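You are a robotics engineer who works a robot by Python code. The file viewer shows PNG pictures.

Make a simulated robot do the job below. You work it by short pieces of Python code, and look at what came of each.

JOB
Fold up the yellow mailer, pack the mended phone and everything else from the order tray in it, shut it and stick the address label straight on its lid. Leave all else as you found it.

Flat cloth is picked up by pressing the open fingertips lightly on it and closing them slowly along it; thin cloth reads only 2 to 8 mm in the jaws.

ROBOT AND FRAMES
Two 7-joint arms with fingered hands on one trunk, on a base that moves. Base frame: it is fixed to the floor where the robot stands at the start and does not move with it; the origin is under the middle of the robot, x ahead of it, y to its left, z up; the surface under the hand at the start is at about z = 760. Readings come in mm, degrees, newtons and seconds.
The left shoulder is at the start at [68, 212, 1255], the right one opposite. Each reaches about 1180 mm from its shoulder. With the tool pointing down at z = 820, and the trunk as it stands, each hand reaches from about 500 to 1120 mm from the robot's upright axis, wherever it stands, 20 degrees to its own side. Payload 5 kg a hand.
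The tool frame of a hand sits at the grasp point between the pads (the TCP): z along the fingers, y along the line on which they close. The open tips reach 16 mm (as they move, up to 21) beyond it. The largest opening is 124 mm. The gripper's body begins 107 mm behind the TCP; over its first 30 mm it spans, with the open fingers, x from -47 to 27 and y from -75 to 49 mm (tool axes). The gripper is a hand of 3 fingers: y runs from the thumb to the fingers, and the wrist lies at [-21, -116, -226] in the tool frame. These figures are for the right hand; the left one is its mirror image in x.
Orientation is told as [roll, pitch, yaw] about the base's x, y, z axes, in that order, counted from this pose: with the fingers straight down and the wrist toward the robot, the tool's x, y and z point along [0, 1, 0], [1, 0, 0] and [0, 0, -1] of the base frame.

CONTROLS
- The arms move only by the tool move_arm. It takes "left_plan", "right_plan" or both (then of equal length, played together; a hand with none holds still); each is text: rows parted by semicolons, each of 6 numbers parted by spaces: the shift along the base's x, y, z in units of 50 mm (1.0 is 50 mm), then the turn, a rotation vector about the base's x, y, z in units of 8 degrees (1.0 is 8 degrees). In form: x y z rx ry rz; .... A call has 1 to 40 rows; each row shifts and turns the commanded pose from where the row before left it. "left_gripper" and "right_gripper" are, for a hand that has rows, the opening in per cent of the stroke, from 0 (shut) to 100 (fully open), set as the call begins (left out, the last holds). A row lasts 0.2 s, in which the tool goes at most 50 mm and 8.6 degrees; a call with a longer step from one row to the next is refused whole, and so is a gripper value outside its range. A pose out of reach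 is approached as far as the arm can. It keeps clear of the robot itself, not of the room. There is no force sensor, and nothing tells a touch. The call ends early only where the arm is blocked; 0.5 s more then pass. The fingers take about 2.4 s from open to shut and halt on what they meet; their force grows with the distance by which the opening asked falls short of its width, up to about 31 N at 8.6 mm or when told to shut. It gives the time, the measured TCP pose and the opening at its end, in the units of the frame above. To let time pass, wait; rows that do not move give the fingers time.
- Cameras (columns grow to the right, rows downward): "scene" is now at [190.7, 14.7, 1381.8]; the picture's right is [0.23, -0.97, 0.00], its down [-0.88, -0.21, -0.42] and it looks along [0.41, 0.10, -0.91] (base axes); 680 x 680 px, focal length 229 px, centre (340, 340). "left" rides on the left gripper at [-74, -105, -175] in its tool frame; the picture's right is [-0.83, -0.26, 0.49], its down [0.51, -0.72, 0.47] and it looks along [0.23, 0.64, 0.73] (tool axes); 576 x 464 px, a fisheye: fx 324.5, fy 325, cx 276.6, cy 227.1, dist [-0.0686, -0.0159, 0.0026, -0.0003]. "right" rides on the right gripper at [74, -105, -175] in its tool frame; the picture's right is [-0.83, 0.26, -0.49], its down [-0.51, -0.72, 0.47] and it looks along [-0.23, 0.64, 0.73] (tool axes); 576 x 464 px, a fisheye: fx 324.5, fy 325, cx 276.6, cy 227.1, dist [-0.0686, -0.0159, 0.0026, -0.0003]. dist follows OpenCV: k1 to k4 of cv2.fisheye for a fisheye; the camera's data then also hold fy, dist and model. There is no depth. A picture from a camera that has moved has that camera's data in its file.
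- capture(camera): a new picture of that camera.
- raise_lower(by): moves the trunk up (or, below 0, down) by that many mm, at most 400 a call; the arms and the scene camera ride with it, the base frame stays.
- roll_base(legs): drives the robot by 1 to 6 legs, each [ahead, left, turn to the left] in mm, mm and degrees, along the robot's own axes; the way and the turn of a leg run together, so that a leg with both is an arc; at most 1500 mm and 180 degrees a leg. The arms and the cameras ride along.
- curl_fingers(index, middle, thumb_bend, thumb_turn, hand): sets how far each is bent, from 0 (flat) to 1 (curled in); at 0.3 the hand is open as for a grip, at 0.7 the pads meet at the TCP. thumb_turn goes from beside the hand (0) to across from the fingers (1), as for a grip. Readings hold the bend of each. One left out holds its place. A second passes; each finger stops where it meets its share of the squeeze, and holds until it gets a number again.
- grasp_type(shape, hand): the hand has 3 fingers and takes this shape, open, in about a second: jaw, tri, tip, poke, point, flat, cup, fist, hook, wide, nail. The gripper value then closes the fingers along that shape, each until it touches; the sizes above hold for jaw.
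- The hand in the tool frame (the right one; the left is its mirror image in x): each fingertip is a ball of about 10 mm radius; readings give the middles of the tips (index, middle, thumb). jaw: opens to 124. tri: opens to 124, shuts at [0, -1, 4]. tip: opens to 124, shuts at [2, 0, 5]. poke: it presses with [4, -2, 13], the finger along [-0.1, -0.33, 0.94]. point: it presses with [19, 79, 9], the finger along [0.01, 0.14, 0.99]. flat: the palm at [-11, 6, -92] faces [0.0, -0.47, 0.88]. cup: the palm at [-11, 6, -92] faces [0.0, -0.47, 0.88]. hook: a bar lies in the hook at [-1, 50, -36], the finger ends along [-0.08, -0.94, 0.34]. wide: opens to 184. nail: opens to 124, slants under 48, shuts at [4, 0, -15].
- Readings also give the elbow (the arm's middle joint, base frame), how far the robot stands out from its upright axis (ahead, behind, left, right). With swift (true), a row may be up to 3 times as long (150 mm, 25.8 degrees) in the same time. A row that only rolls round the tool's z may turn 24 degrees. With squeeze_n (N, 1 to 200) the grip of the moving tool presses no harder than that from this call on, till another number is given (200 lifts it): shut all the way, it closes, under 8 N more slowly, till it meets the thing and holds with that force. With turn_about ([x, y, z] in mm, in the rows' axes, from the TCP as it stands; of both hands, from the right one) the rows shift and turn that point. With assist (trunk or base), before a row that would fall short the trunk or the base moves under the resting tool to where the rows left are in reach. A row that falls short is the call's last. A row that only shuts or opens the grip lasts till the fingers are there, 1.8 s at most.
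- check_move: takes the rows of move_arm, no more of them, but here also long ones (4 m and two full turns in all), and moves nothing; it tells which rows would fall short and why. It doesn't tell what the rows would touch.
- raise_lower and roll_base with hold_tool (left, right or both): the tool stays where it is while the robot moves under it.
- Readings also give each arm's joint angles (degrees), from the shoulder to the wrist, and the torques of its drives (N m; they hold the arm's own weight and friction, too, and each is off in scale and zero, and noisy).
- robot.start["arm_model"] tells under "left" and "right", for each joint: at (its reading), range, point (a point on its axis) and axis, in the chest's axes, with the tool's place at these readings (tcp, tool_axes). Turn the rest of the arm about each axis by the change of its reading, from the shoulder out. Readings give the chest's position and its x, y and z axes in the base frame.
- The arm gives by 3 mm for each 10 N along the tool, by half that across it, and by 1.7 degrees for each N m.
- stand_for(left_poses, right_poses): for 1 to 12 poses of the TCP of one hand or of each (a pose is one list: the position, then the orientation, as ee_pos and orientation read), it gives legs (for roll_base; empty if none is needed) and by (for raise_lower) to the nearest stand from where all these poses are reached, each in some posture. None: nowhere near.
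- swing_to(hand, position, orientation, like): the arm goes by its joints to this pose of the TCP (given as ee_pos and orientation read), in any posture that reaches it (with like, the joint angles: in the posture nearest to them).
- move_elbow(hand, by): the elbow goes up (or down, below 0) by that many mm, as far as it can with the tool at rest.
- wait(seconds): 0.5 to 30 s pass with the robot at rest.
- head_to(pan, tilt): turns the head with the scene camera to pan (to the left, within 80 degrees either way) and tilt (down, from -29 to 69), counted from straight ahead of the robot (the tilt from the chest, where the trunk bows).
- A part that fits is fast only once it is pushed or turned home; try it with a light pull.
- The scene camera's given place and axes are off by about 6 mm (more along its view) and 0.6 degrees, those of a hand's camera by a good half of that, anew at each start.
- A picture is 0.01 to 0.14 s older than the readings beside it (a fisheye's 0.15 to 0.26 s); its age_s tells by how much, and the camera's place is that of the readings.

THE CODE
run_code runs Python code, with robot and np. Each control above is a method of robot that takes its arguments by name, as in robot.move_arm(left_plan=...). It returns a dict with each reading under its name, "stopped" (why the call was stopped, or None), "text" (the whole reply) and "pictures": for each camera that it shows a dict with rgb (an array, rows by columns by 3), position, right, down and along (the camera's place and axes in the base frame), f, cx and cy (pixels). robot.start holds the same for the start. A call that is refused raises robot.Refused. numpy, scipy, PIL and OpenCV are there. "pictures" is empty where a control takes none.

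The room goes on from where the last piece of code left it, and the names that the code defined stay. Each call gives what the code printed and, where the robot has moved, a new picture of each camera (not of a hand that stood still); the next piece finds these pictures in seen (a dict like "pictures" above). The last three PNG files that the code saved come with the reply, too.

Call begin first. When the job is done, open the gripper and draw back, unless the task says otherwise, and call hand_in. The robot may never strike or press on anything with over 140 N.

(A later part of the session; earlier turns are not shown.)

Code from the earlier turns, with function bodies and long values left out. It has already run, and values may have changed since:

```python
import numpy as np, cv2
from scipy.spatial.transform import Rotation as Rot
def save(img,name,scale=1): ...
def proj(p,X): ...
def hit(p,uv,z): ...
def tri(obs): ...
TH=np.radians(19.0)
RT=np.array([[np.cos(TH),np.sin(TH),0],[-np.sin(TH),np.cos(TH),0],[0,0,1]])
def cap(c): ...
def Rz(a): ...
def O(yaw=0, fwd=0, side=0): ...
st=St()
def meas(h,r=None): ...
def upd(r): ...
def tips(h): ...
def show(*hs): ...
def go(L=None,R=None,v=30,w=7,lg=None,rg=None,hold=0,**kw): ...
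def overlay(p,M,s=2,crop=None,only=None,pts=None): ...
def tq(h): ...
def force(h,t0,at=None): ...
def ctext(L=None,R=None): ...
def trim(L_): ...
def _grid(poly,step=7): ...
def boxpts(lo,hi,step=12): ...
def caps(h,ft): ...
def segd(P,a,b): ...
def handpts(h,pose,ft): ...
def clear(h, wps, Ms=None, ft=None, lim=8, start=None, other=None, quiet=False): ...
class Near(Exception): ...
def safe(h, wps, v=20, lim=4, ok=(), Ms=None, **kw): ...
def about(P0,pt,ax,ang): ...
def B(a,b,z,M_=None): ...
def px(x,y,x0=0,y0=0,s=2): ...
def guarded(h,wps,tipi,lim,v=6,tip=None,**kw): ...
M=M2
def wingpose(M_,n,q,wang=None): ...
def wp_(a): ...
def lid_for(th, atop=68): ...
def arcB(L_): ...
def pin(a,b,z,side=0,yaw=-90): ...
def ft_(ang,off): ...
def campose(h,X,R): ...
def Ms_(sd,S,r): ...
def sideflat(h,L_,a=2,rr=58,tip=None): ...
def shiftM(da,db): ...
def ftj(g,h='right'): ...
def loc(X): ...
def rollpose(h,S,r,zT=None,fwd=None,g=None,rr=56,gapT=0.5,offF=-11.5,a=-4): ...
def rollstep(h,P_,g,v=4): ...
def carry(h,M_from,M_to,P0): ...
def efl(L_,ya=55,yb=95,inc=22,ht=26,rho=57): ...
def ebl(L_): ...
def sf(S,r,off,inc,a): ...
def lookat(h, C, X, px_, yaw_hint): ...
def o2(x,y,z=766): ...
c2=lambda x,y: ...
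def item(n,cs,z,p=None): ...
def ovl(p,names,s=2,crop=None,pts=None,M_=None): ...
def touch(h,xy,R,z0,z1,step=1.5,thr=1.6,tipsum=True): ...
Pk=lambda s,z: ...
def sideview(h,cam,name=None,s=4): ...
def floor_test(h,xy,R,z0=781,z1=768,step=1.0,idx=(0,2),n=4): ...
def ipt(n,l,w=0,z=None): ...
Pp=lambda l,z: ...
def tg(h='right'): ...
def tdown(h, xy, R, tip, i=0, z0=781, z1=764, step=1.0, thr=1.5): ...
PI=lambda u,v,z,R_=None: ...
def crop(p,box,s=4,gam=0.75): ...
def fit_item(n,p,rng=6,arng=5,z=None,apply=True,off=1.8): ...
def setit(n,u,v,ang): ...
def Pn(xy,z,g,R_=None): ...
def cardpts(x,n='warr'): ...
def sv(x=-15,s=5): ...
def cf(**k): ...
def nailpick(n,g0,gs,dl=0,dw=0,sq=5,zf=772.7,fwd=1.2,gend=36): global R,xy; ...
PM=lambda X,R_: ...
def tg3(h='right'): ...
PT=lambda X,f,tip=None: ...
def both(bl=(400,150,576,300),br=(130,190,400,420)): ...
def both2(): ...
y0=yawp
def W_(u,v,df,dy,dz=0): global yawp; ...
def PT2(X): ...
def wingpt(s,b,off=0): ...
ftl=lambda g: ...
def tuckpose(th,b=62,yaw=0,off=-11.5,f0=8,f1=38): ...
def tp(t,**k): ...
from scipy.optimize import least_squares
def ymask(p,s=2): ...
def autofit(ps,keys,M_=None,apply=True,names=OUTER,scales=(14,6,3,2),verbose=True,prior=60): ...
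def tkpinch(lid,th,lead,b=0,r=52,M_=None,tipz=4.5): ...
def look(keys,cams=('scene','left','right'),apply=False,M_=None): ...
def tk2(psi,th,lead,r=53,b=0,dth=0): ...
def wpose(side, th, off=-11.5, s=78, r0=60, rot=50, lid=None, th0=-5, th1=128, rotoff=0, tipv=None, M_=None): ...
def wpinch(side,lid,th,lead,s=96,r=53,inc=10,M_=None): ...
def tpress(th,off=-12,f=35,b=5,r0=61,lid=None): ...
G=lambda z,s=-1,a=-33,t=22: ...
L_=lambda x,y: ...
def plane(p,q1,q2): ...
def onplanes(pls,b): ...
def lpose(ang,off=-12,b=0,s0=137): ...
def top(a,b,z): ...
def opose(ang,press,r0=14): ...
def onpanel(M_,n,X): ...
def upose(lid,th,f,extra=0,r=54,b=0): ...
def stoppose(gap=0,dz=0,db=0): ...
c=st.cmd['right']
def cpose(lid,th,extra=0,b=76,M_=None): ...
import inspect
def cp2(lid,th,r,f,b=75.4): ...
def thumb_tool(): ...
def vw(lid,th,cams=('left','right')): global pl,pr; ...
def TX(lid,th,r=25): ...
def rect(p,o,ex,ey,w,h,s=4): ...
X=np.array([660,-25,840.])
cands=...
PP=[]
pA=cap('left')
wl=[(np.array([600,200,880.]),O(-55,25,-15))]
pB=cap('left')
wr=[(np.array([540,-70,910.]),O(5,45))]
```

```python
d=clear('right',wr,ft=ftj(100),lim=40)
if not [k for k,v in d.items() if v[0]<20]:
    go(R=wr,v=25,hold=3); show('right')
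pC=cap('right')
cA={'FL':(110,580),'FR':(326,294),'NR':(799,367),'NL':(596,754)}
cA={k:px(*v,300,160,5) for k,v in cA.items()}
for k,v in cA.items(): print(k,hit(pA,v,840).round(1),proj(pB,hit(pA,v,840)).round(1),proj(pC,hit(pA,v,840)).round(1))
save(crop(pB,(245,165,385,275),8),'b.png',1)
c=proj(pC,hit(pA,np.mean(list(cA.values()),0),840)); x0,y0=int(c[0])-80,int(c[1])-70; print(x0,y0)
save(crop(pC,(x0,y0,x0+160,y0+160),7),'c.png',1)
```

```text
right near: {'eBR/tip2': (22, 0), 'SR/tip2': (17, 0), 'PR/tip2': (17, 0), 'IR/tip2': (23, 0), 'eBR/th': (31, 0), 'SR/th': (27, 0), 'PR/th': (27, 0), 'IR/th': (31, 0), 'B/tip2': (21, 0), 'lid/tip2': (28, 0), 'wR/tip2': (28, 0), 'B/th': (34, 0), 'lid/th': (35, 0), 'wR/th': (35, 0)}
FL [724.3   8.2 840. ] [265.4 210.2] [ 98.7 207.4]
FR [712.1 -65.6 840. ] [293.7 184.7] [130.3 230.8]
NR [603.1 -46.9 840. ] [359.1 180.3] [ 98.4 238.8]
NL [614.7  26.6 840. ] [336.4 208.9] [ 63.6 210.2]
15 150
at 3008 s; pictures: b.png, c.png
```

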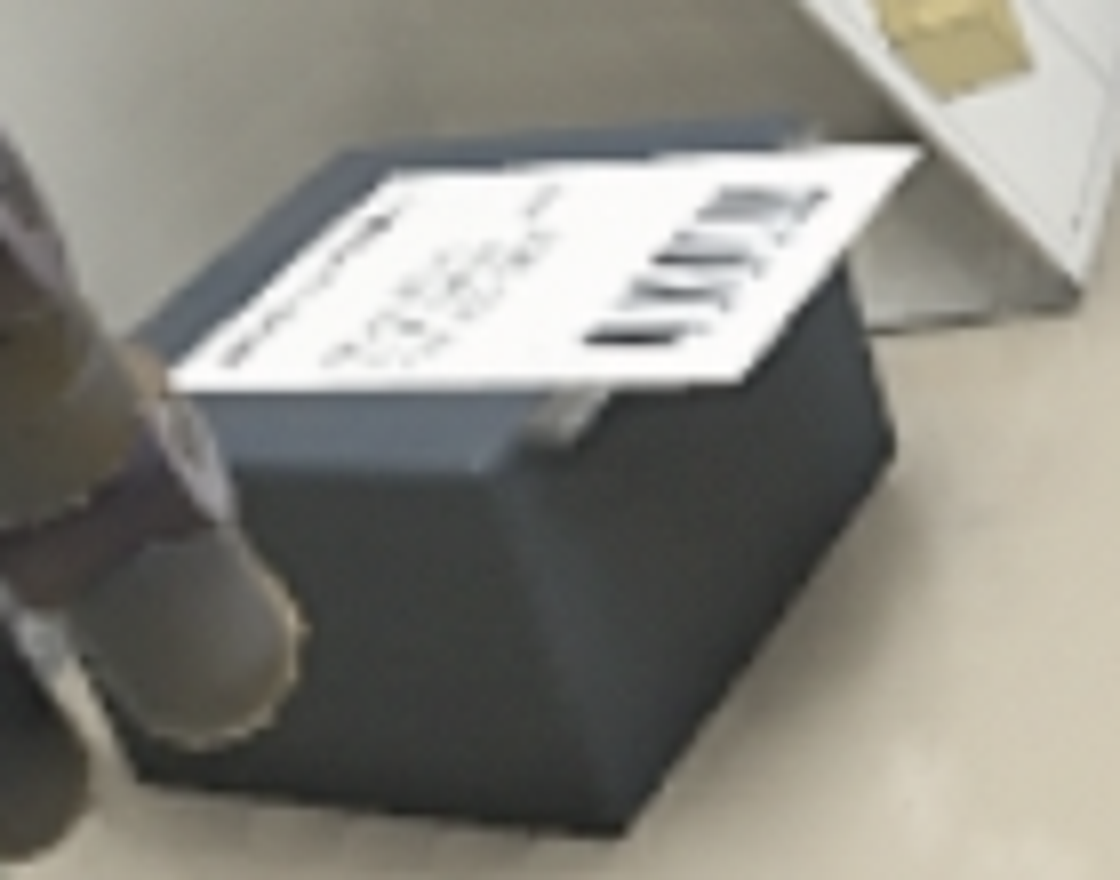

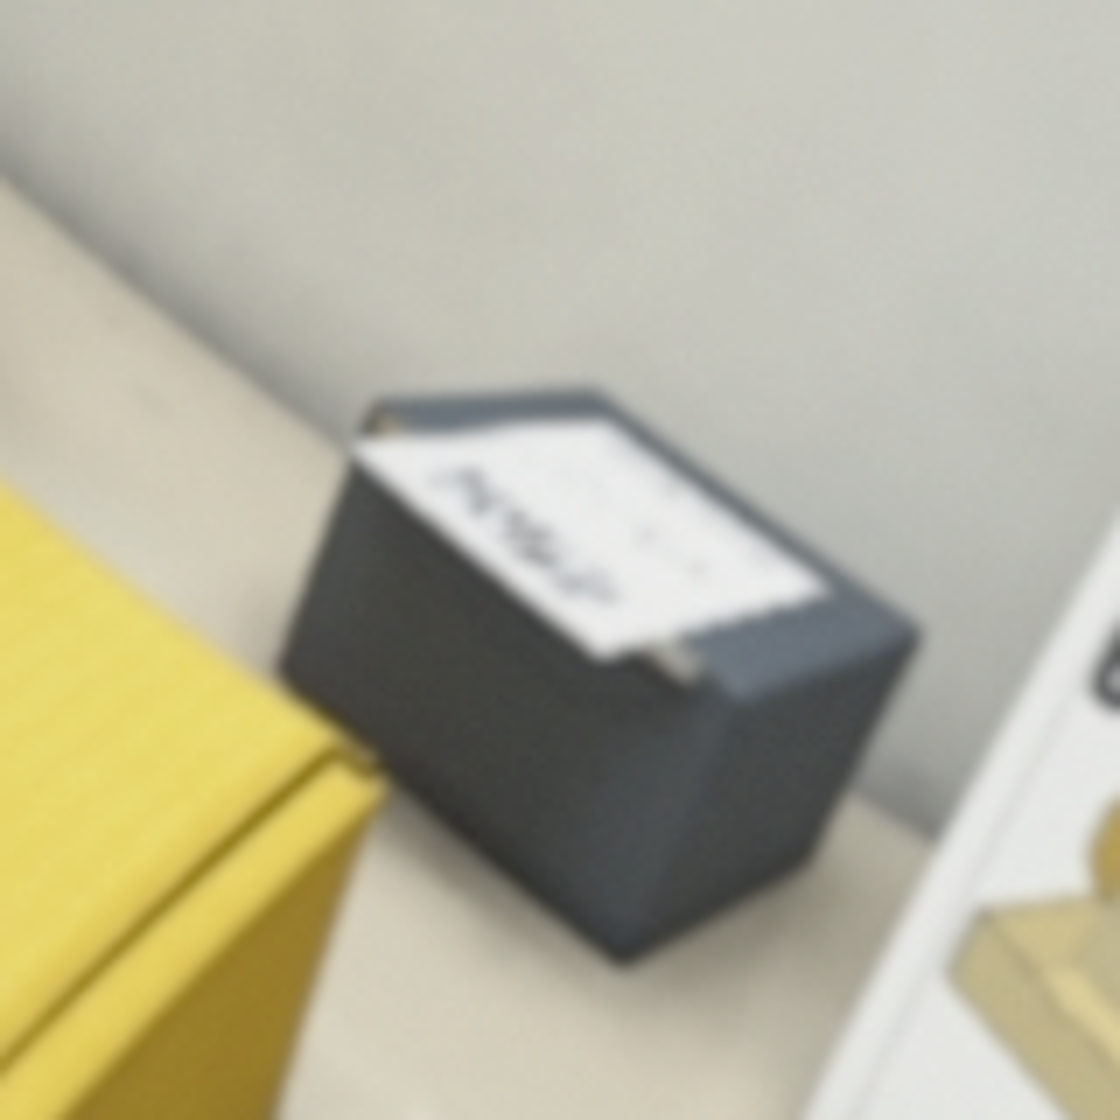

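```python
cB={'FL':(166,384),'FR':(392,174),'NR':(924,147),'NL':(742,380)}; cB={k:px(*v,245,165,8) for k,v in cB.items()}
cC={'FL':(598,419),'FR':(832,592),'NR':(596,660),'NL':(348,444)}; cC={k:px(*v,15,150,7) for k,v in cC.items()}
LB={}
for k in cA:
    r1=tri([(pA,cA[k]),(pB,cB[k])]); r2=tri([(pA,cA[k]),(pB,cB[k]),(pC,cC[k])]); print(k,r1,r2); LB[k]=r2[0] if isinstance(r2,tuple) else r2
print('bar',tri([(pA,px(432,775,300,160,5)),(pB,px(572,438,245,165,8))]))
print('top FL',tri([(pA,px(355,805,300,160,5)),(pB,px(490,470,245,165,8))]))
print('bot',hit(pB,px(625,835,245,165,8),761),hit(pB,px(895,450,245,165,8),761),hit(pC,px(625,965,15,150,7),761),hit(pC,px(278,675,15,150,7),761),hit(pB,px(140,780,245,165,8),761))
for a,b in [('NL','FL'),('NR','FR'),('NR','NL'),('FR','FL')]:
    d=LB[b]-LB[a]; print(a,b,np.linalg.norm(d).round(1),np.degrees(np.arctan2(d[1],d[0])).round(1),d[2].round(1))
```

```text
FL (array([728.5,   5.6, 835.5]), [array([0.6, 0.2]), array([-0.4, -0.2])]) (array([728.3,   5.7, 836.1]), [array([ 0.3, -0.1]), array([-0.5, -0.6]), array([-0.3,  0.3])])
FR (array([716. , -69.6, 836. ]), [array([0.2, 0.1]), array([-0.2, -0.1])]) (array([717.6, -71.7, 835.3]), [array([ 0.1, -0.9]), array([-0.4, -0.1]), array([-0.5,  0.3])])
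NR (array([605.4, -52.6, 833.7]), [array([0.7, 0. ]), array([-0.5, -0. ])]) (array([604.9, -51.4, 834.4]), [array([0.7, 0.5]), array([-0.4, -0.1]), array([ 0.2, -0.1])])
NL (array([616.8,  23.6, 834.3]), [array([0.9, 0.1]), array([-0.6, -0.1])]) (array([616.3,  24.6, 835.7]), [array([0.6, 0.4]), array([-0.8, -0.7]), array([-0.3,  0.4])])
bar (array([643.9,  30.1, 831.3]), [array([1.5, 0.3]), array([-1. , -0.2])])
top FL (array([654.5,  37.9, 831.6]), [array([1.4, 0.3]), array([-1. , -0.3])])
bot [652.7  38.1 761. ] [634.7 -76.4 761. ] [639.6 -76.5 761. ] [656.4  37.1 761. ] [758.7  20.6 761. ]
NL FL 113.5 -9.6 0.4
NR FR 114.5 -10.2 0.9
NR NL 76.9 81.4 1.3
FR FL 78.2 82.1 0.9
at 3008 s; pictures: none, as the robot has not moved
```

```python
am=robot.start['arm_model']
for h in ('right','left'):
    a=am[h]
    print(h, type(a), (a.keys() if hasattr(a,'keys') else len(a)))
print(am['right'])
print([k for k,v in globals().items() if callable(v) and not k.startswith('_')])
print(st.r["right joints allow a turn about the tool's z of"], st.r['chest position'], st.r['chest axes'], st.r['trunk travel left (down, up)'], st.r['robot x, y, heading'], st.r['stands out'])
```

```text
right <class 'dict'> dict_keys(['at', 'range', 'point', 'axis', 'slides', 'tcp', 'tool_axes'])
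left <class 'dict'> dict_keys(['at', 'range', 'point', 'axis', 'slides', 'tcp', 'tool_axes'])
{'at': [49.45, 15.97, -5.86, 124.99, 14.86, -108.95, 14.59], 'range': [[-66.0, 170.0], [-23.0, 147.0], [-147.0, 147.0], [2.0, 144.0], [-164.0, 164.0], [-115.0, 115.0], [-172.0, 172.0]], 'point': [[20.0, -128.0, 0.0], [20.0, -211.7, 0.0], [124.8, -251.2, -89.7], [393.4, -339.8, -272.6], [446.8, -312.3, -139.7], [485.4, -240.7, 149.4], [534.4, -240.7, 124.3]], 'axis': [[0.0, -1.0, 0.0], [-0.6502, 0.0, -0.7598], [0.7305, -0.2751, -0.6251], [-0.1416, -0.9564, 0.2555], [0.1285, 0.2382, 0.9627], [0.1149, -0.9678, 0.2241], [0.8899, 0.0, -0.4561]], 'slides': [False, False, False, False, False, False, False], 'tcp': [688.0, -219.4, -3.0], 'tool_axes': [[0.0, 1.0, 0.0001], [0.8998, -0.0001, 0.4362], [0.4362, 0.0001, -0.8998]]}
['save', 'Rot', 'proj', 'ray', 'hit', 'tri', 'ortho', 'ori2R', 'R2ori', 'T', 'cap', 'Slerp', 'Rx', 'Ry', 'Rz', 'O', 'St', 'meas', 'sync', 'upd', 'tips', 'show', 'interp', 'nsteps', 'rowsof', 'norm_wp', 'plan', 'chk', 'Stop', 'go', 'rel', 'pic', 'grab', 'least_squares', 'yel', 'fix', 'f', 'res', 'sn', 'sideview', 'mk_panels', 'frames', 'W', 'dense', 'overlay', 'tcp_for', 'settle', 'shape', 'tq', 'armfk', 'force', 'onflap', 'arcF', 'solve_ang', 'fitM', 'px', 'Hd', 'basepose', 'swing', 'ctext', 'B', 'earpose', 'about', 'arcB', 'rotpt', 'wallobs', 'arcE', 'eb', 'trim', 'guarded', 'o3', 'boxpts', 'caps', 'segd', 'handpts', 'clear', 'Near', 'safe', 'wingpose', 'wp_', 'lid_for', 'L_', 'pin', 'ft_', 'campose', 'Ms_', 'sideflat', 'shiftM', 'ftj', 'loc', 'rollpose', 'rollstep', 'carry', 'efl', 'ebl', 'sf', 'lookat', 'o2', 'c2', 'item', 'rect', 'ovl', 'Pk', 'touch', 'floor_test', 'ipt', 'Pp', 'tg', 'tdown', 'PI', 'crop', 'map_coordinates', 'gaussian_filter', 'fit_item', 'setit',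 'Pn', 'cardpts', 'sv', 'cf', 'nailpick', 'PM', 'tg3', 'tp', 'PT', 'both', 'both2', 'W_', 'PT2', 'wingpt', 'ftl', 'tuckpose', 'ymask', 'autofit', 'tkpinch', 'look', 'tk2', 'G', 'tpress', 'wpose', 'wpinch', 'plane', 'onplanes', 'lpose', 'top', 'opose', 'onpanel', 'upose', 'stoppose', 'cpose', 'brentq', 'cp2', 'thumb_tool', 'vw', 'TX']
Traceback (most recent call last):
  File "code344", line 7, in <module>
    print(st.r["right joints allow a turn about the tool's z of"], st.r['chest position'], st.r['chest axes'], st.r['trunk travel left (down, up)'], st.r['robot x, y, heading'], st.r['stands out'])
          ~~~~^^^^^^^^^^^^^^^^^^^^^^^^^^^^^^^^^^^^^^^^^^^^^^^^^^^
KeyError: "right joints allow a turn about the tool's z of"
at 3008 s; pictures: none, as the robot has not moved
```

```python
print({k:v for k,v in st.r.items() if k not in ('text','pictures') and not k.startswith('left_') and not k.startswith('right_')})
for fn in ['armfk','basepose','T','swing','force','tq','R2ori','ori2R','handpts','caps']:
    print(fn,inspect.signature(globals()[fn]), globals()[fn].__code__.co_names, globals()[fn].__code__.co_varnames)
print(am['left'])
print(RT, TH)
```

```text
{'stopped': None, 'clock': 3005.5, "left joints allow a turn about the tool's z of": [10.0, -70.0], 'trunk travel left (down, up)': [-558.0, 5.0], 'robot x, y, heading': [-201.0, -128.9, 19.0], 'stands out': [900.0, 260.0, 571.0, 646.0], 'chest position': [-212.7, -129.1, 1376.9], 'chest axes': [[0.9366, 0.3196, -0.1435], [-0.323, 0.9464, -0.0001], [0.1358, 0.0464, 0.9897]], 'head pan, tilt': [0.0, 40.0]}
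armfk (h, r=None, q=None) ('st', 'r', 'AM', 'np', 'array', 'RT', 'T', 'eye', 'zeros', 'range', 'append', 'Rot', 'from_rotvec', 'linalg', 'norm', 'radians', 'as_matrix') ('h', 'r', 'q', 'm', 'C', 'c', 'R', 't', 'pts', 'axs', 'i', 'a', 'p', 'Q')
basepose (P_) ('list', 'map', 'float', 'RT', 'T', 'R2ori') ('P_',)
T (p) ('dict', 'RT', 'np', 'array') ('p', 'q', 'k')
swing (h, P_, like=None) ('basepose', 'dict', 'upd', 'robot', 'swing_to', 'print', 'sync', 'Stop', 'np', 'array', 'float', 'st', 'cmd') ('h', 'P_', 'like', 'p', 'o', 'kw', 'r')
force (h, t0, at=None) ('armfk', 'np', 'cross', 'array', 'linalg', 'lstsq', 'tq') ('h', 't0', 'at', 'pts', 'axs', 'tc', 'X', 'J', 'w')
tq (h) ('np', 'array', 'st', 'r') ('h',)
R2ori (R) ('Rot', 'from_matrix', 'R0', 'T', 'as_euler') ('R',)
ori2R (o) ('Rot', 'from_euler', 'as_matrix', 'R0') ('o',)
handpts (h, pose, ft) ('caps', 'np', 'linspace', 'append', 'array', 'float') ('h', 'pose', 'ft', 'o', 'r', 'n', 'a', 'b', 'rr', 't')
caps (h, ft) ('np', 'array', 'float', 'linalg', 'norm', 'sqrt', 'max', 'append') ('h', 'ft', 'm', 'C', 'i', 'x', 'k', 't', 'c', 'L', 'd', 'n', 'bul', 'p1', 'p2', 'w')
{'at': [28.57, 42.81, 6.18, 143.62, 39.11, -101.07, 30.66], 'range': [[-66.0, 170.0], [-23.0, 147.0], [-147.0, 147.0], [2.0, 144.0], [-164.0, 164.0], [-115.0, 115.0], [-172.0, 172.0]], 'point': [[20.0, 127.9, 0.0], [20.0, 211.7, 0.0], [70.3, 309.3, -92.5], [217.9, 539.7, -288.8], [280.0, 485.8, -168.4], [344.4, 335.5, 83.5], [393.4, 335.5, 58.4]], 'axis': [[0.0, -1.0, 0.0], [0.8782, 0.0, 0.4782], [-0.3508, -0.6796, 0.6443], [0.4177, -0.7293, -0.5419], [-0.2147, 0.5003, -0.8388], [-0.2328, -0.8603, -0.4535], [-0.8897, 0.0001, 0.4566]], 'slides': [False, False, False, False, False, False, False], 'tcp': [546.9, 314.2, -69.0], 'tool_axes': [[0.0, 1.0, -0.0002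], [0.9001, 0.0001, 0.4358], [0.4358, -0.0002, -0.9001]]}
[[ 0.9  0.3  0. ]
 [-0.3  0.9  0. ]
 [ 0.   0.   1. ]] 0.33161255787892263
at 3008 s; pictures: none, as the robot has not moved
```

```python
def FK(h,q,dch=(0,0,0)):
    m=am[h]; C=RT@np.array(st.r['chest axes']).T; c=RT@np.array(st.r['chest position'])+np.array(dch)
    Rr=np.eye(3); t=np.zeros(3); pts=[]
    for i in range(7):
        a=np.array(m['axis'][i]); a=a/np.linalg.norm(a); p=np.array(m['point'][i])
        pts.append(c+C@(Rr@p+t))
        Q=Rot.from_rotvec(a*np.radians(q[i]-m['at'][i])).as_matrix()
        t=Rr@(p-Q@p)+t; Rr=Rr@Q
    return c+C@(Rr@np.array(m['tcp'])+t), C@Rr@np.array(m['tool_axes']).T, np.array(pts)
rr=robot.wait(seconds=0.5); upd(rr)
for h in ('right','left'):
    q=st.r[h+'_joint angles']; p,Rr,pts=FK(h,q); P=meas(h); print(h,q,(p-P[0]).round(1),np.degrees(Rot.from_matrix(Rr@P[1].T).as_rotvec()).round(1)); print(pts.round())
def IK(h,P,q0,dch=(0,0,0),wreg=0.02):
    rg=np.array(am[h]['range'])
    def f_(q):
        p,Rr,_=FK(h,q,dch); return np.r_[p-P[0],np.degrees(Rot.from_matrix(Rr@P[1].T).as_rotvec())*4,wreg*(q-q0)]
    s=least_squares(f_,np.clip(q0,rg[:,0]+3.1,rg[:,1]-3.1),bounds=(rg[:,0]+3,rg[:,1]-3))
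    return s.x,np.linalg.norm(s.fun[:6])
def PU(yaw,down,h='right',roll=0):  # palm-up, tool z pitched down by 'down'
    return O(yaw,90-down)@Rz(180+roll)
NM=(LB['NL']+LB['NR'])/2; lyaw=-9.2
Ppick=(NM+Rz(lyaw)@[10,0,0],PU(lyaw,10))
print(Ppick[1].round(2))
rng=np.random.default_rng(0)
for h in ('right','left'):
    rg=np.array(am[h]['range']); sols=[]
    for i in range(30):
        q0=rng.uniform(rg[:,0],rg[:,1]); q0[:4]=[50,30,-60,80]+rng.normal(0,25,4)
        q,e=IK(h,Ppick,q0)
        if e<2: sols.append(q)
    sols.sort(key=lambda q:(np.sign(q[5]),q[2]))
    for q in sols: print(h,q.round(),FK(h,q)[2][[3,5,6]].round().tolist())
```

```text
right [29.9, 49.6, -58.2, 120.8, -39.1, -59.3, 88.5] [ 1.5 -0.1  0.1] [0.1 0.1 0.1]
[[-224. -181. 1374.]
 [-224. -265. 1374.]
 [-190. -374. 1288.]
 [ -84. -610. 1071.]
 [   8. -501. 1039.]
 [ 160. -243. 1027.]
 [ 214. -242. 1020.]]
left [72.8, 35.0, -86.7, 39.6, -22.2, 57.1, 93.3] [ 0.2 -1.6  0.7] [-0.1 -0.1 -0. ]
[[-223.   75. 1374.]
 [-223.  159. 1374.]
 [-116.  241. 1323.]
 [ 151.  403. 1199.]
 [ 283.  427. 1140.]
 [ 557.  402. 1021.]
 [ 575.  356.  997.]]
[[-0.2 -0.2  1. ]
 [-1.   0.  -0.2]
 [ 0.  -1.  -0.2]]
right [  90.    1. -133.   65.   43.  -50.  -67.] [[246.0, -244.0, 1279.0], [425.0, 38.0, 988.0], [462.0, 32.0, 948.0]]
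right [  77.    8. -108.   65.   29.  -59.  -82.] [[219.0, -297.0, 1193.0], [425.0, 38.0, 988.0], [462.0, 32.0, 948.0]]
right [  75.    9. -103.   65.   26.  -61.  -86.] [[211.0, -302.0, 1175.0], [425.0, 38.0, 988.0], [462.0, 32.0, 948.0]]
right [ 71.   9. -96.  65.  22. -63. -90.] [[198.0, -307.0, 1150.0], [425.0, 38.0, 988.0], [462.0, 32.0, 948.0]]
right [  56.    7.  -69.   65.    5.  -66. -107.] [[138.0, -292.0, 1060.0], [425.0, 38.0, 988.0], [462.0, 32.0, 948.0]]
right [  51.    5.  -60.   65.   -0.  -67. -113.] [[116.0, -276.0, 1036.0], [425.0, 38.0, 988.0], [462.0, 32.0, 948.0]]
right [  46.    2.  -50.   65.   -7.  -66. -120.] [[90.0, -252.0, 1012.0], [425.0, 38.0, 988.0], [462.0, 32.0, 948.0]]
right [  35.  -14.  -19.   65.  -28.  -60. -142.] [[17.0, -137.0, 980.0], [425.0, 38.0, 988.0], [462.0, 32.0, 948.0]]
right [  82.    6. -117.   65. -146.   57.  103.] [[232.0, -283.0, 1225.0], [425.0, 38.0, 988.0], [462.0, 32.0, 948.0]]
right [  81.    7. -114.   65. -147.   58.  101.] [[228.0, -288.0, 1215.0], [425.0, 38.0, 988.0], [462.0, 32.0, 948.0]]
right [  78.    8. -109.   65. -151.   59.   98.] [[220.0, -296.0, 1195.0], [425.0, 38.0, 988.0], [462.0, 32.0, 948.0]]
right [  68.    9.  -91.   65. -161.   64.   87.] [[189.0, -308.0, 1134.0], [425.0, 38.0, 988.0], [462.0, 32.0, 948.0]]
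right [  68.    9.  -91.   65. -161.   64.   87.] [[188.0, -308.0, 1133.0], [425.0, 38.0, 988.0], [462.0, 32.0, 948.0]]
right [  68.    9.  -91.   65. -161.   64.   87.] [[188.0, -308.0, 1133.0], [425.0, 38.0, 988.0], [462.0, 32.0, 948.0]]
right [  68.    9.  -91.   65. -161.   64.   87.] [[188.0, -308.0, 1133.0], [425.0, 38.0, 988.0], [462.0, 32.0, 948.0]]
right [  68.    9.  -91.   65. -161.   64.   87.] [[188.0, -308.0, 1133.0], [425.0, 38.0, 988.0], [462.0, 32.0, 948.0]]
right [  68.    9.  -91.   65. -161.   64.   87.] [[188.0, -308.0, 1133.0], [425.0, 38.0, 988.0], [462.0, 32.0, 948.0]]
right [ 39.  -7. -33.  65. 161.  64.  47.] [[46.0, -192.0, 984.0], [425.0, 38.0, 988.0], [462.0, 32.0, 948.0]]
right [ 39.  -7. -33.  65. 161.  64.  47.] [[46.0, -192.0, 984.0], [425.0, 38.0, 988.0], [462.0, 32.0, 948.0]]
right [ 39.  -7. -33.  65. 161.  64.  47.] [[46.0, -192.0, 984.0], [425.0, 38.0, 988.0], [462.0, 32.0, 948.0]]
right [ 39.  -7. -33.  65. 161.  64.  47.] [[46.0, -192.0, 984.0], [425.0, 38.0, 988.0], [462.0, 32.0, 948.0]]
right [ 38.  -8. -30.  65. 159.  63.  45.] [[39.0, -180.0, 982.0], [425.0, 38.0, 988.0], [462.0, 32.0, 948.0]]
right [ 38.  -9. -28.  65. 158.  63.  44.] [[36.0, -175.0, 981.0], [425.0, 38.0, 988.0], [462.0, 32.0, 948.0]]
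right [ 35. -16. -16.  65. 150.  59.  36.] [[12.0, -123.0, 981.0], [425.0, 38.0, 988.0], [462.0, 32.0, 948.0]]
left [  97.   10. -144.   77.   26.  -33.  -61.] [[252.0, 218.0, 1334.0], [418.0, -4.0, 988.0], [455.0, -10.0, 948.0]]
left [  86.   20. -122.   77.   27.  -40.  -84.] [[224.0, 290.0, 1257.0], [418.0, -4.0, 988.0], [455.0, -10.0, 948.0]]
left [  77.   23. -106.   77.   25.  -44.  -97.] [[196.0, 316.0, 1201.0], [418.0, -4.0, 988.0], [455.0, -10.0, 948.0]]
left [  76.   24. -105.   77.   25.  -44.  -98.] [[194.0, 317.0, 1197.0], [418.0, -4.0, 988.0], [455.0, -10.0, 948.0]]
left [  71.   24.  -97.   77.   23.  -46. -105.] [[178.0, 323.0, 1167.0], [418.0, -4.0, 988.0], [455.0, -10.0, 948.0]]
left [  64.   25.  -85.   77.   21.  -49. -114.] [[152.0, 324.0, 1124.0], [418.0, -4.0, 988.0], [455.0, -10.0, 948.0]]
left [  63.   24.  -82.   77.   20.  -50. -116.] [[147.0, 323.0, 1115.0], [418.0, -4.0, 988.0], [455.0, -10.0, 948.0]]
left [  48.   19.  -57.   77.   13.  -54. -135.] [[87.0, 288.0, 1031.0], [418.0, -4.0, 988.0], [455.0, -10.0, 948.0]]
left [  46.   18.  -53.   77.   12.  -55. -138.] [[77.0, 278.0, 1019.0], [418.0, -4.0, 988.0], [455.0, -10.0, 948.0]]
left [ 30. -19.   4.  77. -11. -55. 169.] [[-25.0, 9.0, 964.0], [418.0, -4.0, 988.0], [455.0, -10.0, 948.0]]
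left [ 30. -19.   4.  77. -11. -55. 169.] [[-25.0, 9.0, 964.0], [418.0, -4.0, 988.0], [455.0, -10.0, 948.0]]
left [ 30. -19.   4.  77. -11. -55. 169.] [[-25.0, 9.0, 964.0], [418.0, -4.0, 988.0], [455.0, -10.0, 948.0]]
left [ 30. -19.   4.  77. -12. -55. 169.] [[-25.0, 9.0, 964.0], [418.0, -4.0, 988.0], [455.0, -10.0, 948.0]]
left [ 30. -20.   7.  77. -12. -55. 167.] [[-25.0, -2.0, 967.0], [418.0, -4.0, 988.0], [455.0, -10.0, 948.0]]
left [  79.   23. -110.   77. -154.   43.   85.] [[203.0, 311.0, 1214.0], [418.0, -4.0, 988.0], [455.0, -10.0, 948.0]]
left [  73.   24.  -99.   77. -156.   46.   77.] [[183.0, 322.0, 1176.0], [418.0, -4.0, 988.0], [455.0, -10.0, 948.0]]
left [  62.   24.  -82.   77. -160.   50.   64.] [[145.0, 322.0, 1113.0], [418.0, -4.0, 988.0], [455.0, -10.0, 948.0]]
left [  59.   24.  -77.   77. -161.   51.   60.] [[134.0, 319.0, 1096.0], [418.0, -4.0, 988.0], [455.0, -10.0, 948.0]]
left [  59.   24.  -77.   77. -161.   51.   60.] [[134.0, 319.0, 1096.0], [418.0, -4.0, 988.0], [455.0, -10.0, 948.0]]
left [  59.   24.  -77.   77. -161.   51.   60.] [[134.0, 319.0, 1096.0], [418.0, -4.0, 988.0], [455.0, -10.0, 948.0]]
left [  59.   24.  -77.   77. -161.   51.   60.] [[134.0, 319.0, 1096.0], [418.0, -4.0, 988.0], [455.0, -10.0, 948.0]]
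left [  59.   24.  -77.   77. -161.   51.   60.] [[134.0, 319.0, 1096.0], [418.0, -4.0, 988.0], [455.0, -10.0, 948.0]]
at 3010 s; pictures: scene
```

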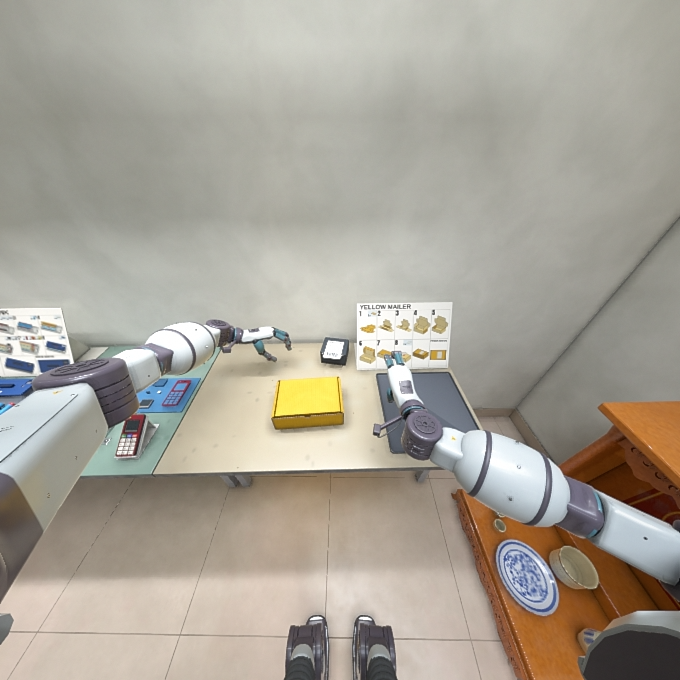

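```python
ps,M2=look(['u','v','yaw'],cams=('scene','left'))
print({k:round(M2[k],1) for k in ('u','v','yaw')})
def pick(back=0,dz=0,down=10,depth=12,dv=0):
    R_=PU(lyaw,down); X=NM+Rz(lyaw)@[depth-back,dv,dz]
    return (X-R_@np.array([-4,0,4.5]),R_)
for du in (0,-50,-70,-90):
    Mx=dict(M,u=M['u']+du)
    print(du); clear('right',[pick(35,0),pick(0,0)],Ms=[Mx],ft=ftj(25),lim=25,start=pick(35,40))
print(np.array(ftj(25)))
for c in caps('right',ftj(25)): print(c)
```

```text
{'u': 406.0, 'v': 66.4, 'yaw': 5.1} inl 0.68 med 1.62
{'u': 406.0, 'v': 66.4, 'yaw': 5.1}
0
Traceback (most recent call last):
  File "code347", line 8, in <module>
    print(du); clear('right',[pick(35,0),pick(0,0)],Ms=[Mx],ft=ftj(25),lim=25,start=pick(35,40))
               ~~~~~^^^^^^^^^^^^^^^^^^^^^^^^^^^^^^^^^^^^^^^^^^^^^^^^^^^^^^^^^^^^^^^^^^^^^^^^^^^^
IndexError: list index out of range
at 3012 s; pictures: none, as the robot has not moved
```

```python
for du in (0,-50,-70,-90):
    Mx=dict(M,u=M['u']+du)
    print(du); clear('right',[pick(35,0),pick(0,0)],Ms=[Mx]*3,ft=ftj(25),lim=25,start=pick(35,40))
print(np.array(ftj(25)))
for c in caps('right',ftj(25)): print(c)
```

```text
0
right near: {'B/f0': (-10, 0), 'lid/f0': (20, 0), 'IR/f0': (24, 0), 'wR/f0': (22, 0), 'table/f0': (23, 0), 'disp/tip0': (-5, 1), 'B/f1': (-9, 0), 'lid/f1': (20, 0), 'table/f1': (14, 1), 'disp/tip1': (-6, 1), 'B/th': (24, 0), 'lid/th': (23, 0), 'disp/tip2': (2, 1), 'B/palm': (-15, 0), 'lid/palm': (-16, 0), 'eBR/palm': (20, 1), 'PR/palm': (19, 1), 'IR/palm': (19, 0), 'wR/palm': (14, 1), 'disp/f0': (1, 1), 'disp/f1': (-3, 1), 'disp/th': (9, 1), 'SR/palm': (24, 1)}
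-50
right near: {'table/f0': (23, 0), 'disp/tip0': (-5, 1), 'table/f1': (14, 1), 'disp/tip1': (-6, 1), 'disp/tip2': (2, 1), 'B/palm': (11, 0), 'lid/palm': (11, 0), 'disp/f0': (1, 1), 'disp/f1': (-3, 1), 'disp/th': (9, 1)}
-70
right near: {'table/f0': (23, 0), 'disp/tip0': (-5, 1), 'table/f1': (14, 1), 'disp/tip1': (-6, 1), 'disp/tip2': (2, 1), 'disp/f0': (1, 1), 'disp/f1': (-3, 1), 'disp/th': (9, 1)}
-90
right near: {'table/f0': (23, 0), 'disp/tip0': (-5, 1), 'table/f1': (14, 1), 'disp/tip1': (-6, 1), 'disp/tip2': (2, 1), 'disp/f0': (1, 1), 'disp/f1': (-3, 1), 'disp/th': (9, 1)}
[[  8.3  25.8   5. ]
 [-15.7  25.8   5. ]
 [  0.  -26.3   3.5]]
('f0', array([  9.,  45., -86.]), array([  8.7,  48.4, -42.5]), 12)
('f0', array([  8.7,  48.4, -42.5]), array([  8.4,  36.3, -11.8]), 12)
('tip0', array([  8.4,  36.3, -11.8]), array([ 8.3, 25.8,  5. ]), 10)
('f1', array([-16.,  45., -86.]), array([-15.9,  57.8, -40.5]), 12)
('f1', array([-15.9,  57.8, -40.5]), array([-15.8,  41.5, -10.7]), 12)
('tip1', array([-15.8,  41.5, -10.7]), array([-15.7,  25.8,   5. ]), 10)
('th', array([   6.,  -31., -108.]), array([  3.5, -42. , -60.6]), 22)
('th', array([  3.5, -42. , -60.6]), array([  1.1, -33.6, -16.3]), 13)
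('tip2', array([  1.1, -33.6, -16.3]), array([  0. , -26.3,   3.5]), 10)
('palm', array([  10.,  -40., -143.]), array([ 10.,  38., -92.]), 17)
('palm', array([ -20.,  -40., -143.]), array([-20.,  38., -92.]), 17)
('wrist', array([ -12.,  -55., -160.]), array([ -21.,  -85., -185.]), 36)
('wrist', array([ -21., -116., -226.]), array([ -21., -116., -226.]), 56)
('cam', array([  74., -105., -175.]), array([  74., -105., -175.]), 22)
('cam', array([  74., -105., -175.]), array([   0.,  -90., -185.]), 9)
at 3012 s; pictures: none, as the robot has not moved
```

```python
M.update(u=406.7,v=66.8,yaw=4.3,B=89.5)
Rd=O(M['yaw'],2.7); fj=np.array(ftj(85))
def dp(z,du=0): 
    X=B(62,0,z); return (X-Rd@((fj[0]+fj[1])/2)+np.array([du,0,0]),Rd)
wps=[(np.array([390,-80,960.]),O(4,20)),dp(920),dp(865)]
print(ctext(R=wps)); clear('right',wps,ft=ftj(85),lim=12)
go(R=wps,v=25,rg=85,hold=2); show('right')
t0=tq('right')
for z in (854,851,848.5):
    go(R=[dp(z)],v=2,hold=2); print(z,np.round(tips('right'),1).tolist(),np.round(force('right',t0),1))
```

```text
every row is in reach
None
right near: {}
right pos [405.5  70.2 867.4] err [ 0.2 -0.2  0.4] rerr [ 0.4 -0.5  0.2] gap 105.4 tips [[466.5, 82.8, 866.8], [469.0, 60.0, 867.6], [341.6, 65.3, 859.1]] q [47.8, 14.8, -64.9, 98.6, 7.3, -82.1, 61.7] elb [  84.9 -357.8 1022.4]
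854 [[467.9, 83.0, 855.6], [470.5, 60.2, 856.4], [343.1, 65.6, 847.9]] [ 1.5  0.  -1.2]
851 [[466.7, 83.5, 852.3], [469.3, 60.8, 853.1], [341.9, 66.1, 844.6]] [1.2 0.1 1.4]
848.5 [[468.2, 83.5, 851.2], [470.7, 60.7, 852.0], [343.8, 66.0, 845.3]] [-0.2 -0.3  3.3]
at 3022 s; pictures: scene, right
```

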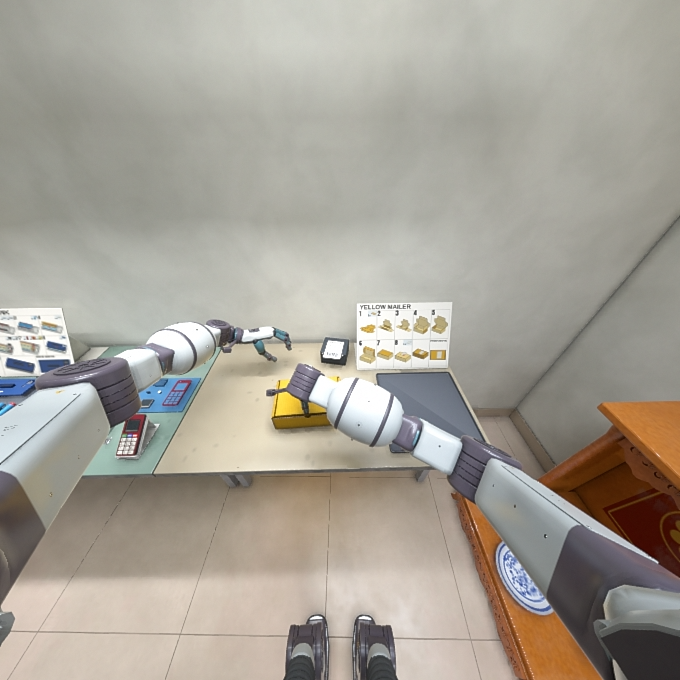

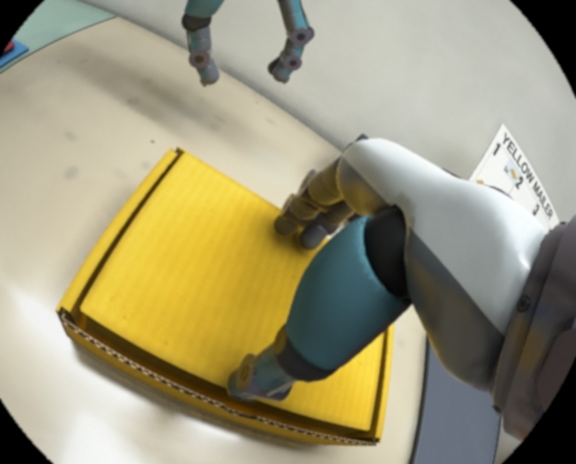

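```python
go(R=[dp(846.5)],v=2,hold=1); print(np.round(tips('right'),1).tolist(),np.round(force('right',t0),1))
go(R=[dp(846.5,-80)],v=6,hold=2); print(np.round(tips('right'),1).tolist(),np.round(force('right',t0),1))
go(R=[dp(856,-80)],v=3); go(R=[dp(930,-80),(np.array([380,-160,1000.]),O(0,40))],v=25,hold=2)
M['u']-=78
ps,M2=look(['u','v','yaw'],cams=('scene','left','right'))
save(overlay(ps[0],M2,s=5,crop=(250,330,400,460),only=['lid','F','SL','SR','B']),'s.png',1)
```

```text
[[467.8, 83.9, 851.2], [471.4, 60.7, 851.1], [343.5, 66.2, 844.6]] [-0.2 -0.8  7.7]
[[388.0, 83.0, 850.8], [389.7, 60.9, 849.8], [264.8, 65.5, 842.5]] [ 2.3 -0.4  5.1]
{'u': 393.1, 'v': 65.3, 'yaw': 4.5} inl 0.83 med 1.46
at 3031 s; pictures: scene, right, s.png
```

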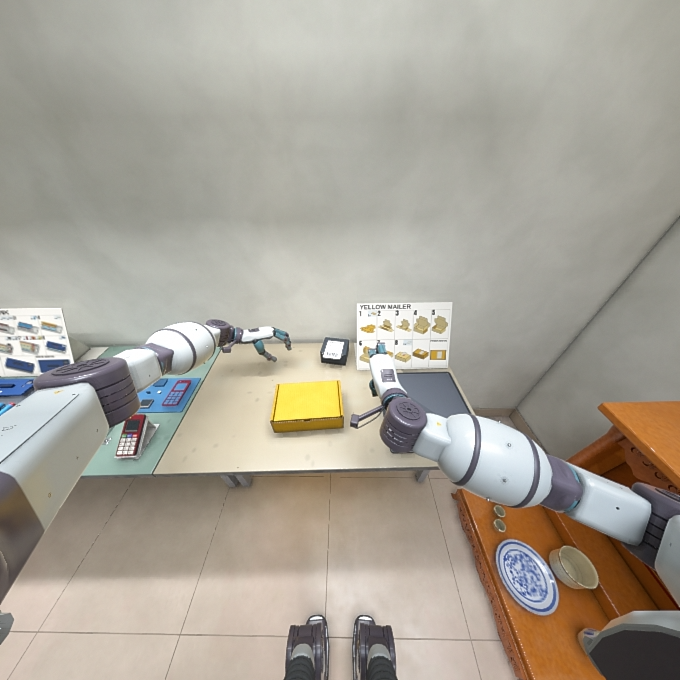

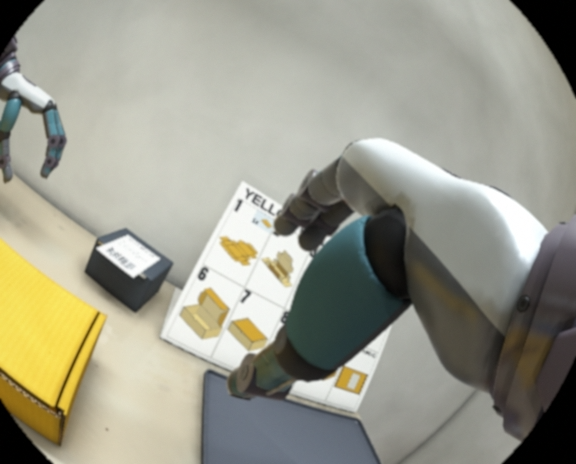

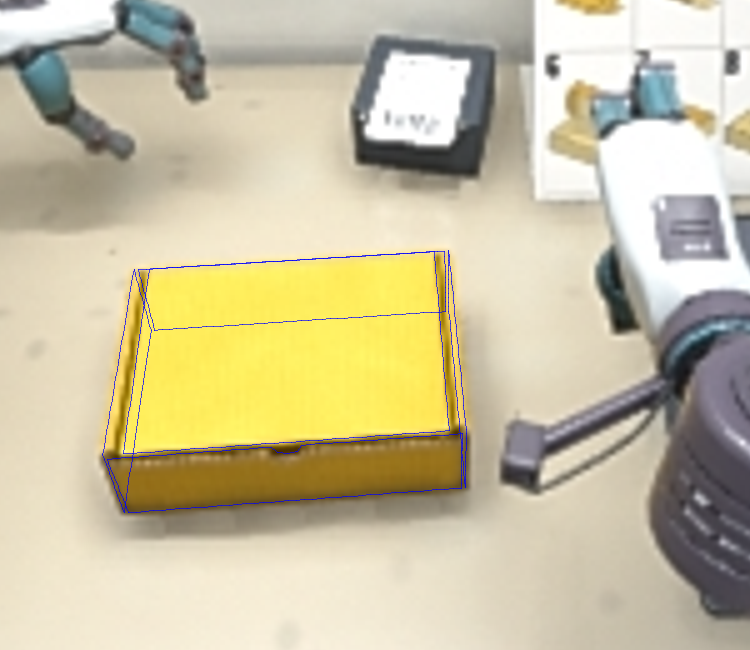

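```python
M.update(u=M2['u'],v=M2['v'],yaw=M2['yaw'])
save(overlay(ps[1],M,s=4,crop=(400,120,576,420),only=['lid','F','SL','SR','B']),'l.png',1)
save(crop(ps[2],(0,230,160,464),4),'r.png',1)
# pull from behind: fingers (g=100) behind back wall, thumb above lid
for f in (-10,-15,-20):
    Rp=O(M['yaw'],f); fj=np.array(ftj(100))
    X=B(81+12,0,822); P=(X-Rp@((fj[0]+fj[1])/2),Rp)
    print(f,[loc(P[0]+Rp@t).round() for t in fj]); clear('right',[P],ft=fj,lim=15,start=P); print(ctext(R=[(P[0]+[20,0,100],Rp),P]))
```

```text
-10 [array([93., 12., 60.]), array([ 93., -12.,  60.]), array([-50.,   4.,  87.])]
Traceback (most recent call last):
  File "code351", line 8, in <module>
    print(f,[loc(P[0]+Rp@t).round() for t in fj]); clear('right',[P],ft=fj,lim=15,start=P); print(ctext(R=[(P[0]+[20,0,100],Rp),P]))
                                                   ~~~~~^^^^^^^^^^^^^^^^^^^^^^^^^^^^^^^^^^
ValueError: The truth value of an array with more than one element is ambiguous. Use a.any() or a.all()
at 3031 s; pictures: l.png, r.png
```

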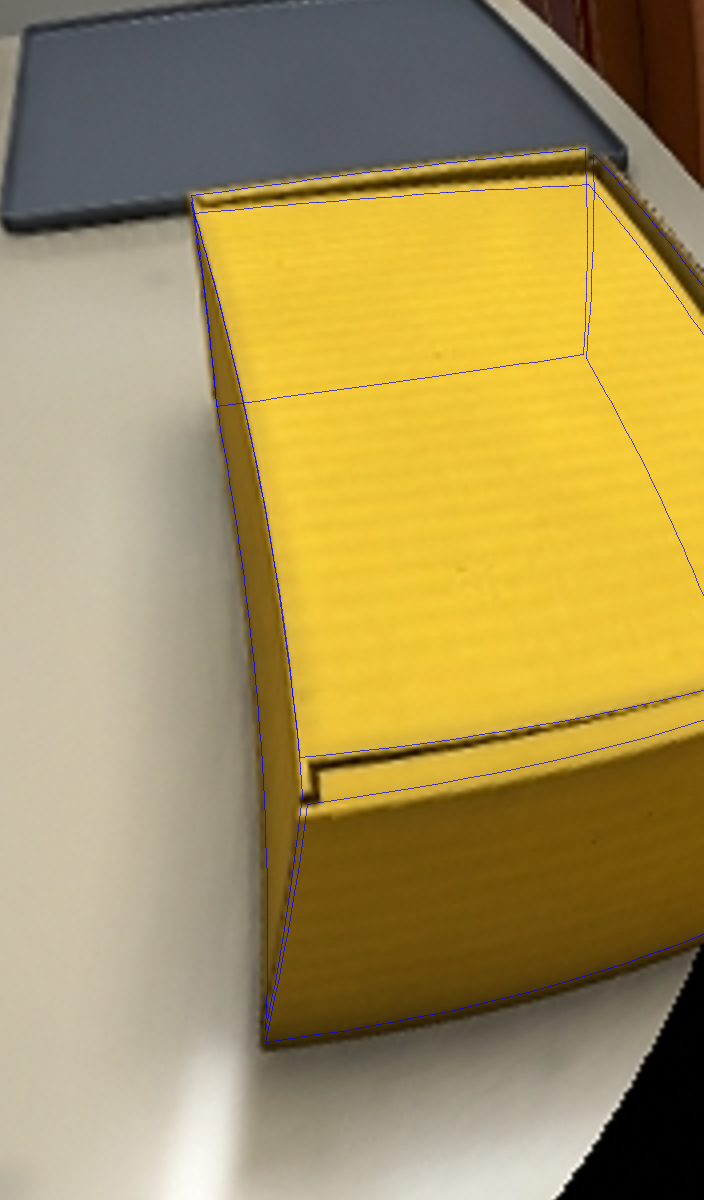

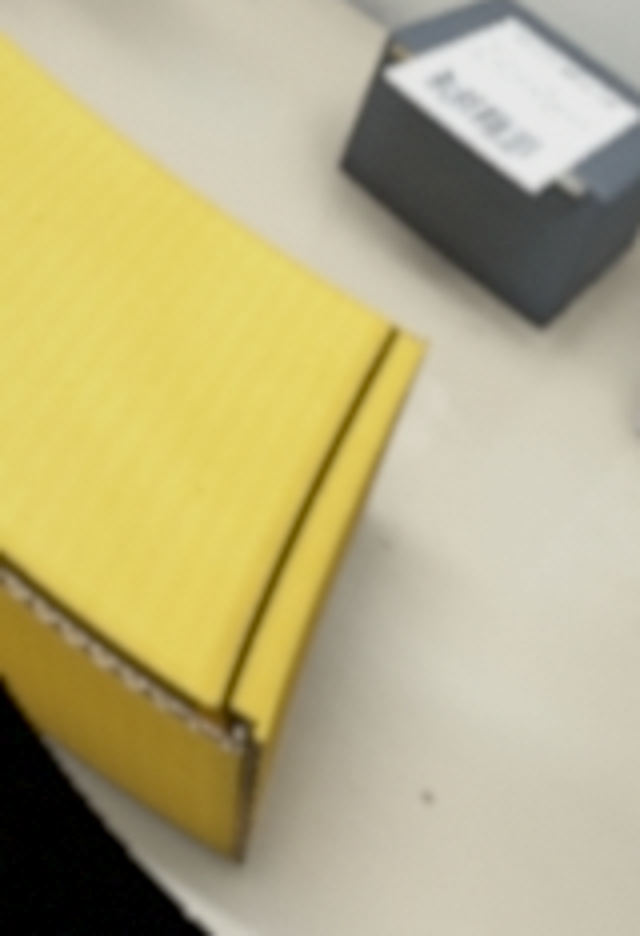

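```python
Rp=O(M['yaw'],-15); fj=np.array(ftj(100))
def hp(a,z): return (B(a,0,z)-Rp@((fj[0]+fj[1])/2),Rp)
wps=[(np.array([420,-20,970.]),O(4,5)),hp(105,900),hp(105,822)]
print(ctext(R=wps+[hp(93-65,822)])); d=clear('right',wps,ft=ftj(100),lim=15)
if min([v[0] for v in d.values()]+[99])>4:
    go(R=wps[:2],v=25,rg=100); go(R=wps[2:],v=12); show('right')
    go(R=[hp(92-66,822)],v=6,hold=2); show('right')
    go(R=[hp(92-66+12,822)],v=6); go(R=[hp(92-66+12,900),(np.array([380,-160,1000.]),O(0,40))],v=25,hold=2)
    M['u']-=65; M['v']-=5
    ps,M2=look(['u','v','yaw'],cams=('scene','left','right'))
    save(overlay(ps[0],M2,s=5,crop=(250,330,400,470),only=['lid','F','SL','SR','B']),'s.png',1)
```

```text
every row is in reach
None
right near: {'B/tip0': (14, 2), 'lid/tip0': (15, 2), 'B/tip1': (15, 2), 'lid/tip1': (15, 2)}
right pos [429.5  69.4 847.5] err [ 0.3 -2.5  2. ] rerr [ 0.4 -0.3  0.2] gap 122.1 tips [[495.5, 84.5, 825.8], [498.1, 60.0, 824.2], [358.7, 63.8, 864.4]] q [54.6, 10.9, -63.6, 84.2, 27.5, -84.6, 54.7] elb [ 130.  -324.1 1057.7]
right pos [350.7  65.4 847.8] err [ 0.3 -0.3  2.3] rerr [ 0.4 -0.4  0.2] gap 117.6 tips [[418.3, 80.5, 825.8], [419.8, 56.4, 824.6], [279.8, 59.9, 864.6]] q [50.1, 14.7, -65.2, 96.8, 24.7, -89.9, 60.3] elb [ 101.3 -354.2 1034.6]
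{'u': 329.1, 'v': 57.7, 'yaw': 6.3} inl 0.72 med 1.38
at 3043 s; pictures: scene, right, s.png
```

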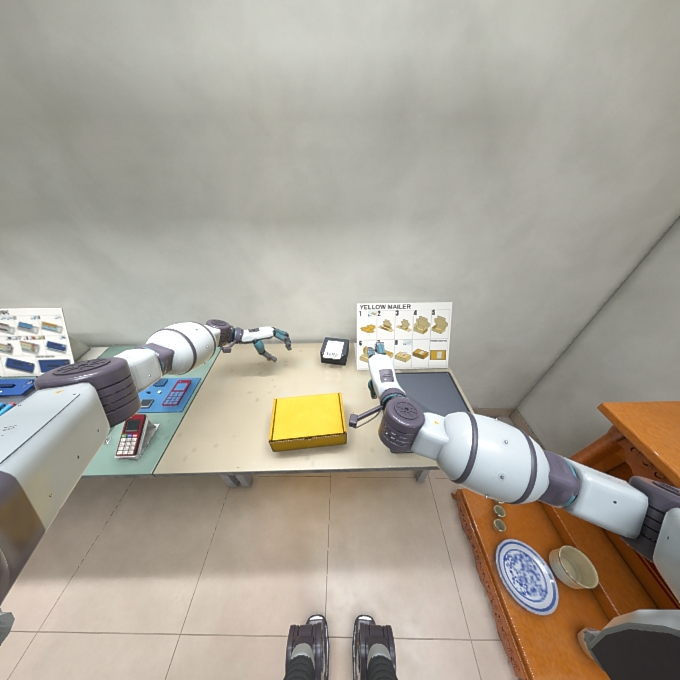

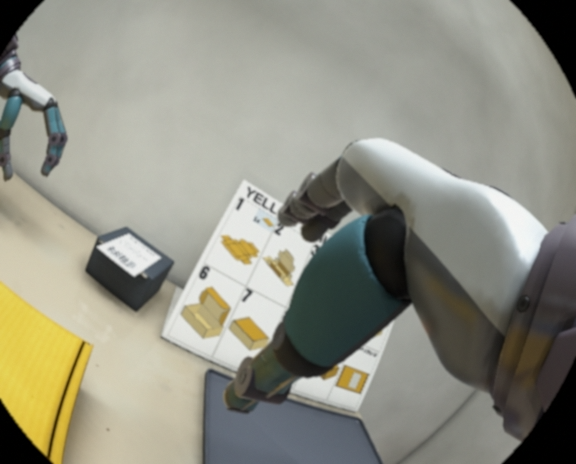

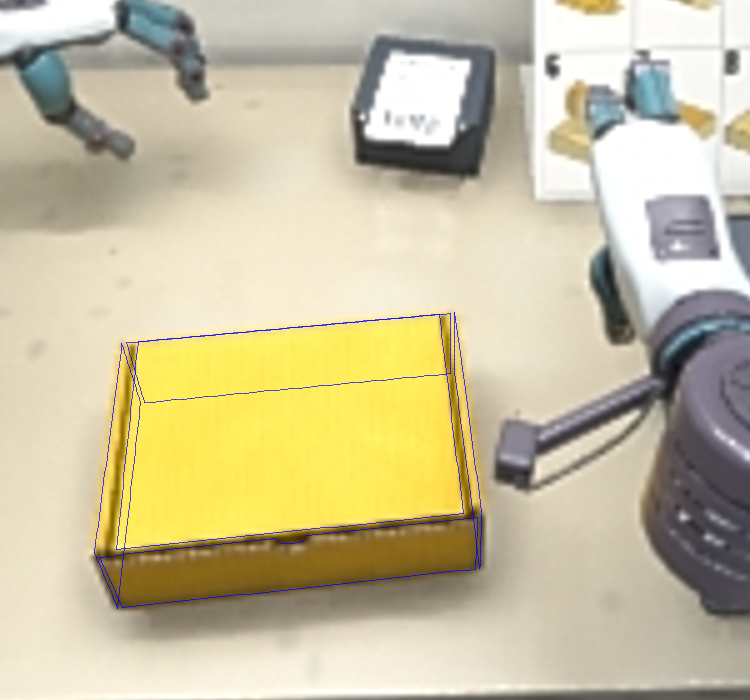

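```python
M.update(u=M2['u'],v=M2['v'],yaw=M2['yaw'])
q0=np.array(st.r['right_joint angles']); print(q0)
Pa=(np.array([500,-20,980.]),O(-5,60)); qa,e=IK('right',Pa,np.array([60,15,-90,90,-40,-75,90.]),wreg=0.05); print(qa.round(),e)
Pb=(np.array([540,-10,930.]),PU(lyaw,15)); qb,e=IK('right',Pb,np.array([68,12,-90,75,15,-65,-90.]),wreg=0.05); print(qb.round(),e)
wr=[Pa]+[FK('right',qa+(qb-qa)*t)[:2] for t in np.linspace(0,1,10)[1:-1]]+[Pb]
for w_ in wr: print(w_[0].round(), (w_[0]+w_[1]@[74,-105,-175]).round())
clear('right',wr,ft=ftj(25),lim=60)
print(ctext(R=wr))
```

```text
[ 40.2  46.3 -65.8 127.5 -27.4 -72.   80.3]
[ 57.  25. -87.  99. -48. -82. 100.] 0.011920024073710716
[ 71.  16. -88.  88.  26. -80. -93.] 0.015000010558562787
[500. -20. 980.] [303.  72. 977.]
[509. -35. 956.] [316.  64. 949.]
[513. -49. 940.] [319.  47. 930.]
[515. -60. 930.] [315.  24. 922.]
[517. -67. 927.] [310.  -1. 928.]
[521. -68. 927.] [309. -26. 947.]
[526. -63. 930.] [314. -47. 975.]
[532. -52. 932.] [ 330.  -61. 1010.]
[538. -34. 932.] [ 355.  -66. 1045.]
[540. -10. 930.] [ 388.  -60. 1077.]
right near: {'B/palm': (58, 8), 'lid/palm': (58, 8), 'B/f0': (59, 8), 'lid/f0': (59, 9)}
every row is in reach
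None
at 3045 s; pictures: scene
```

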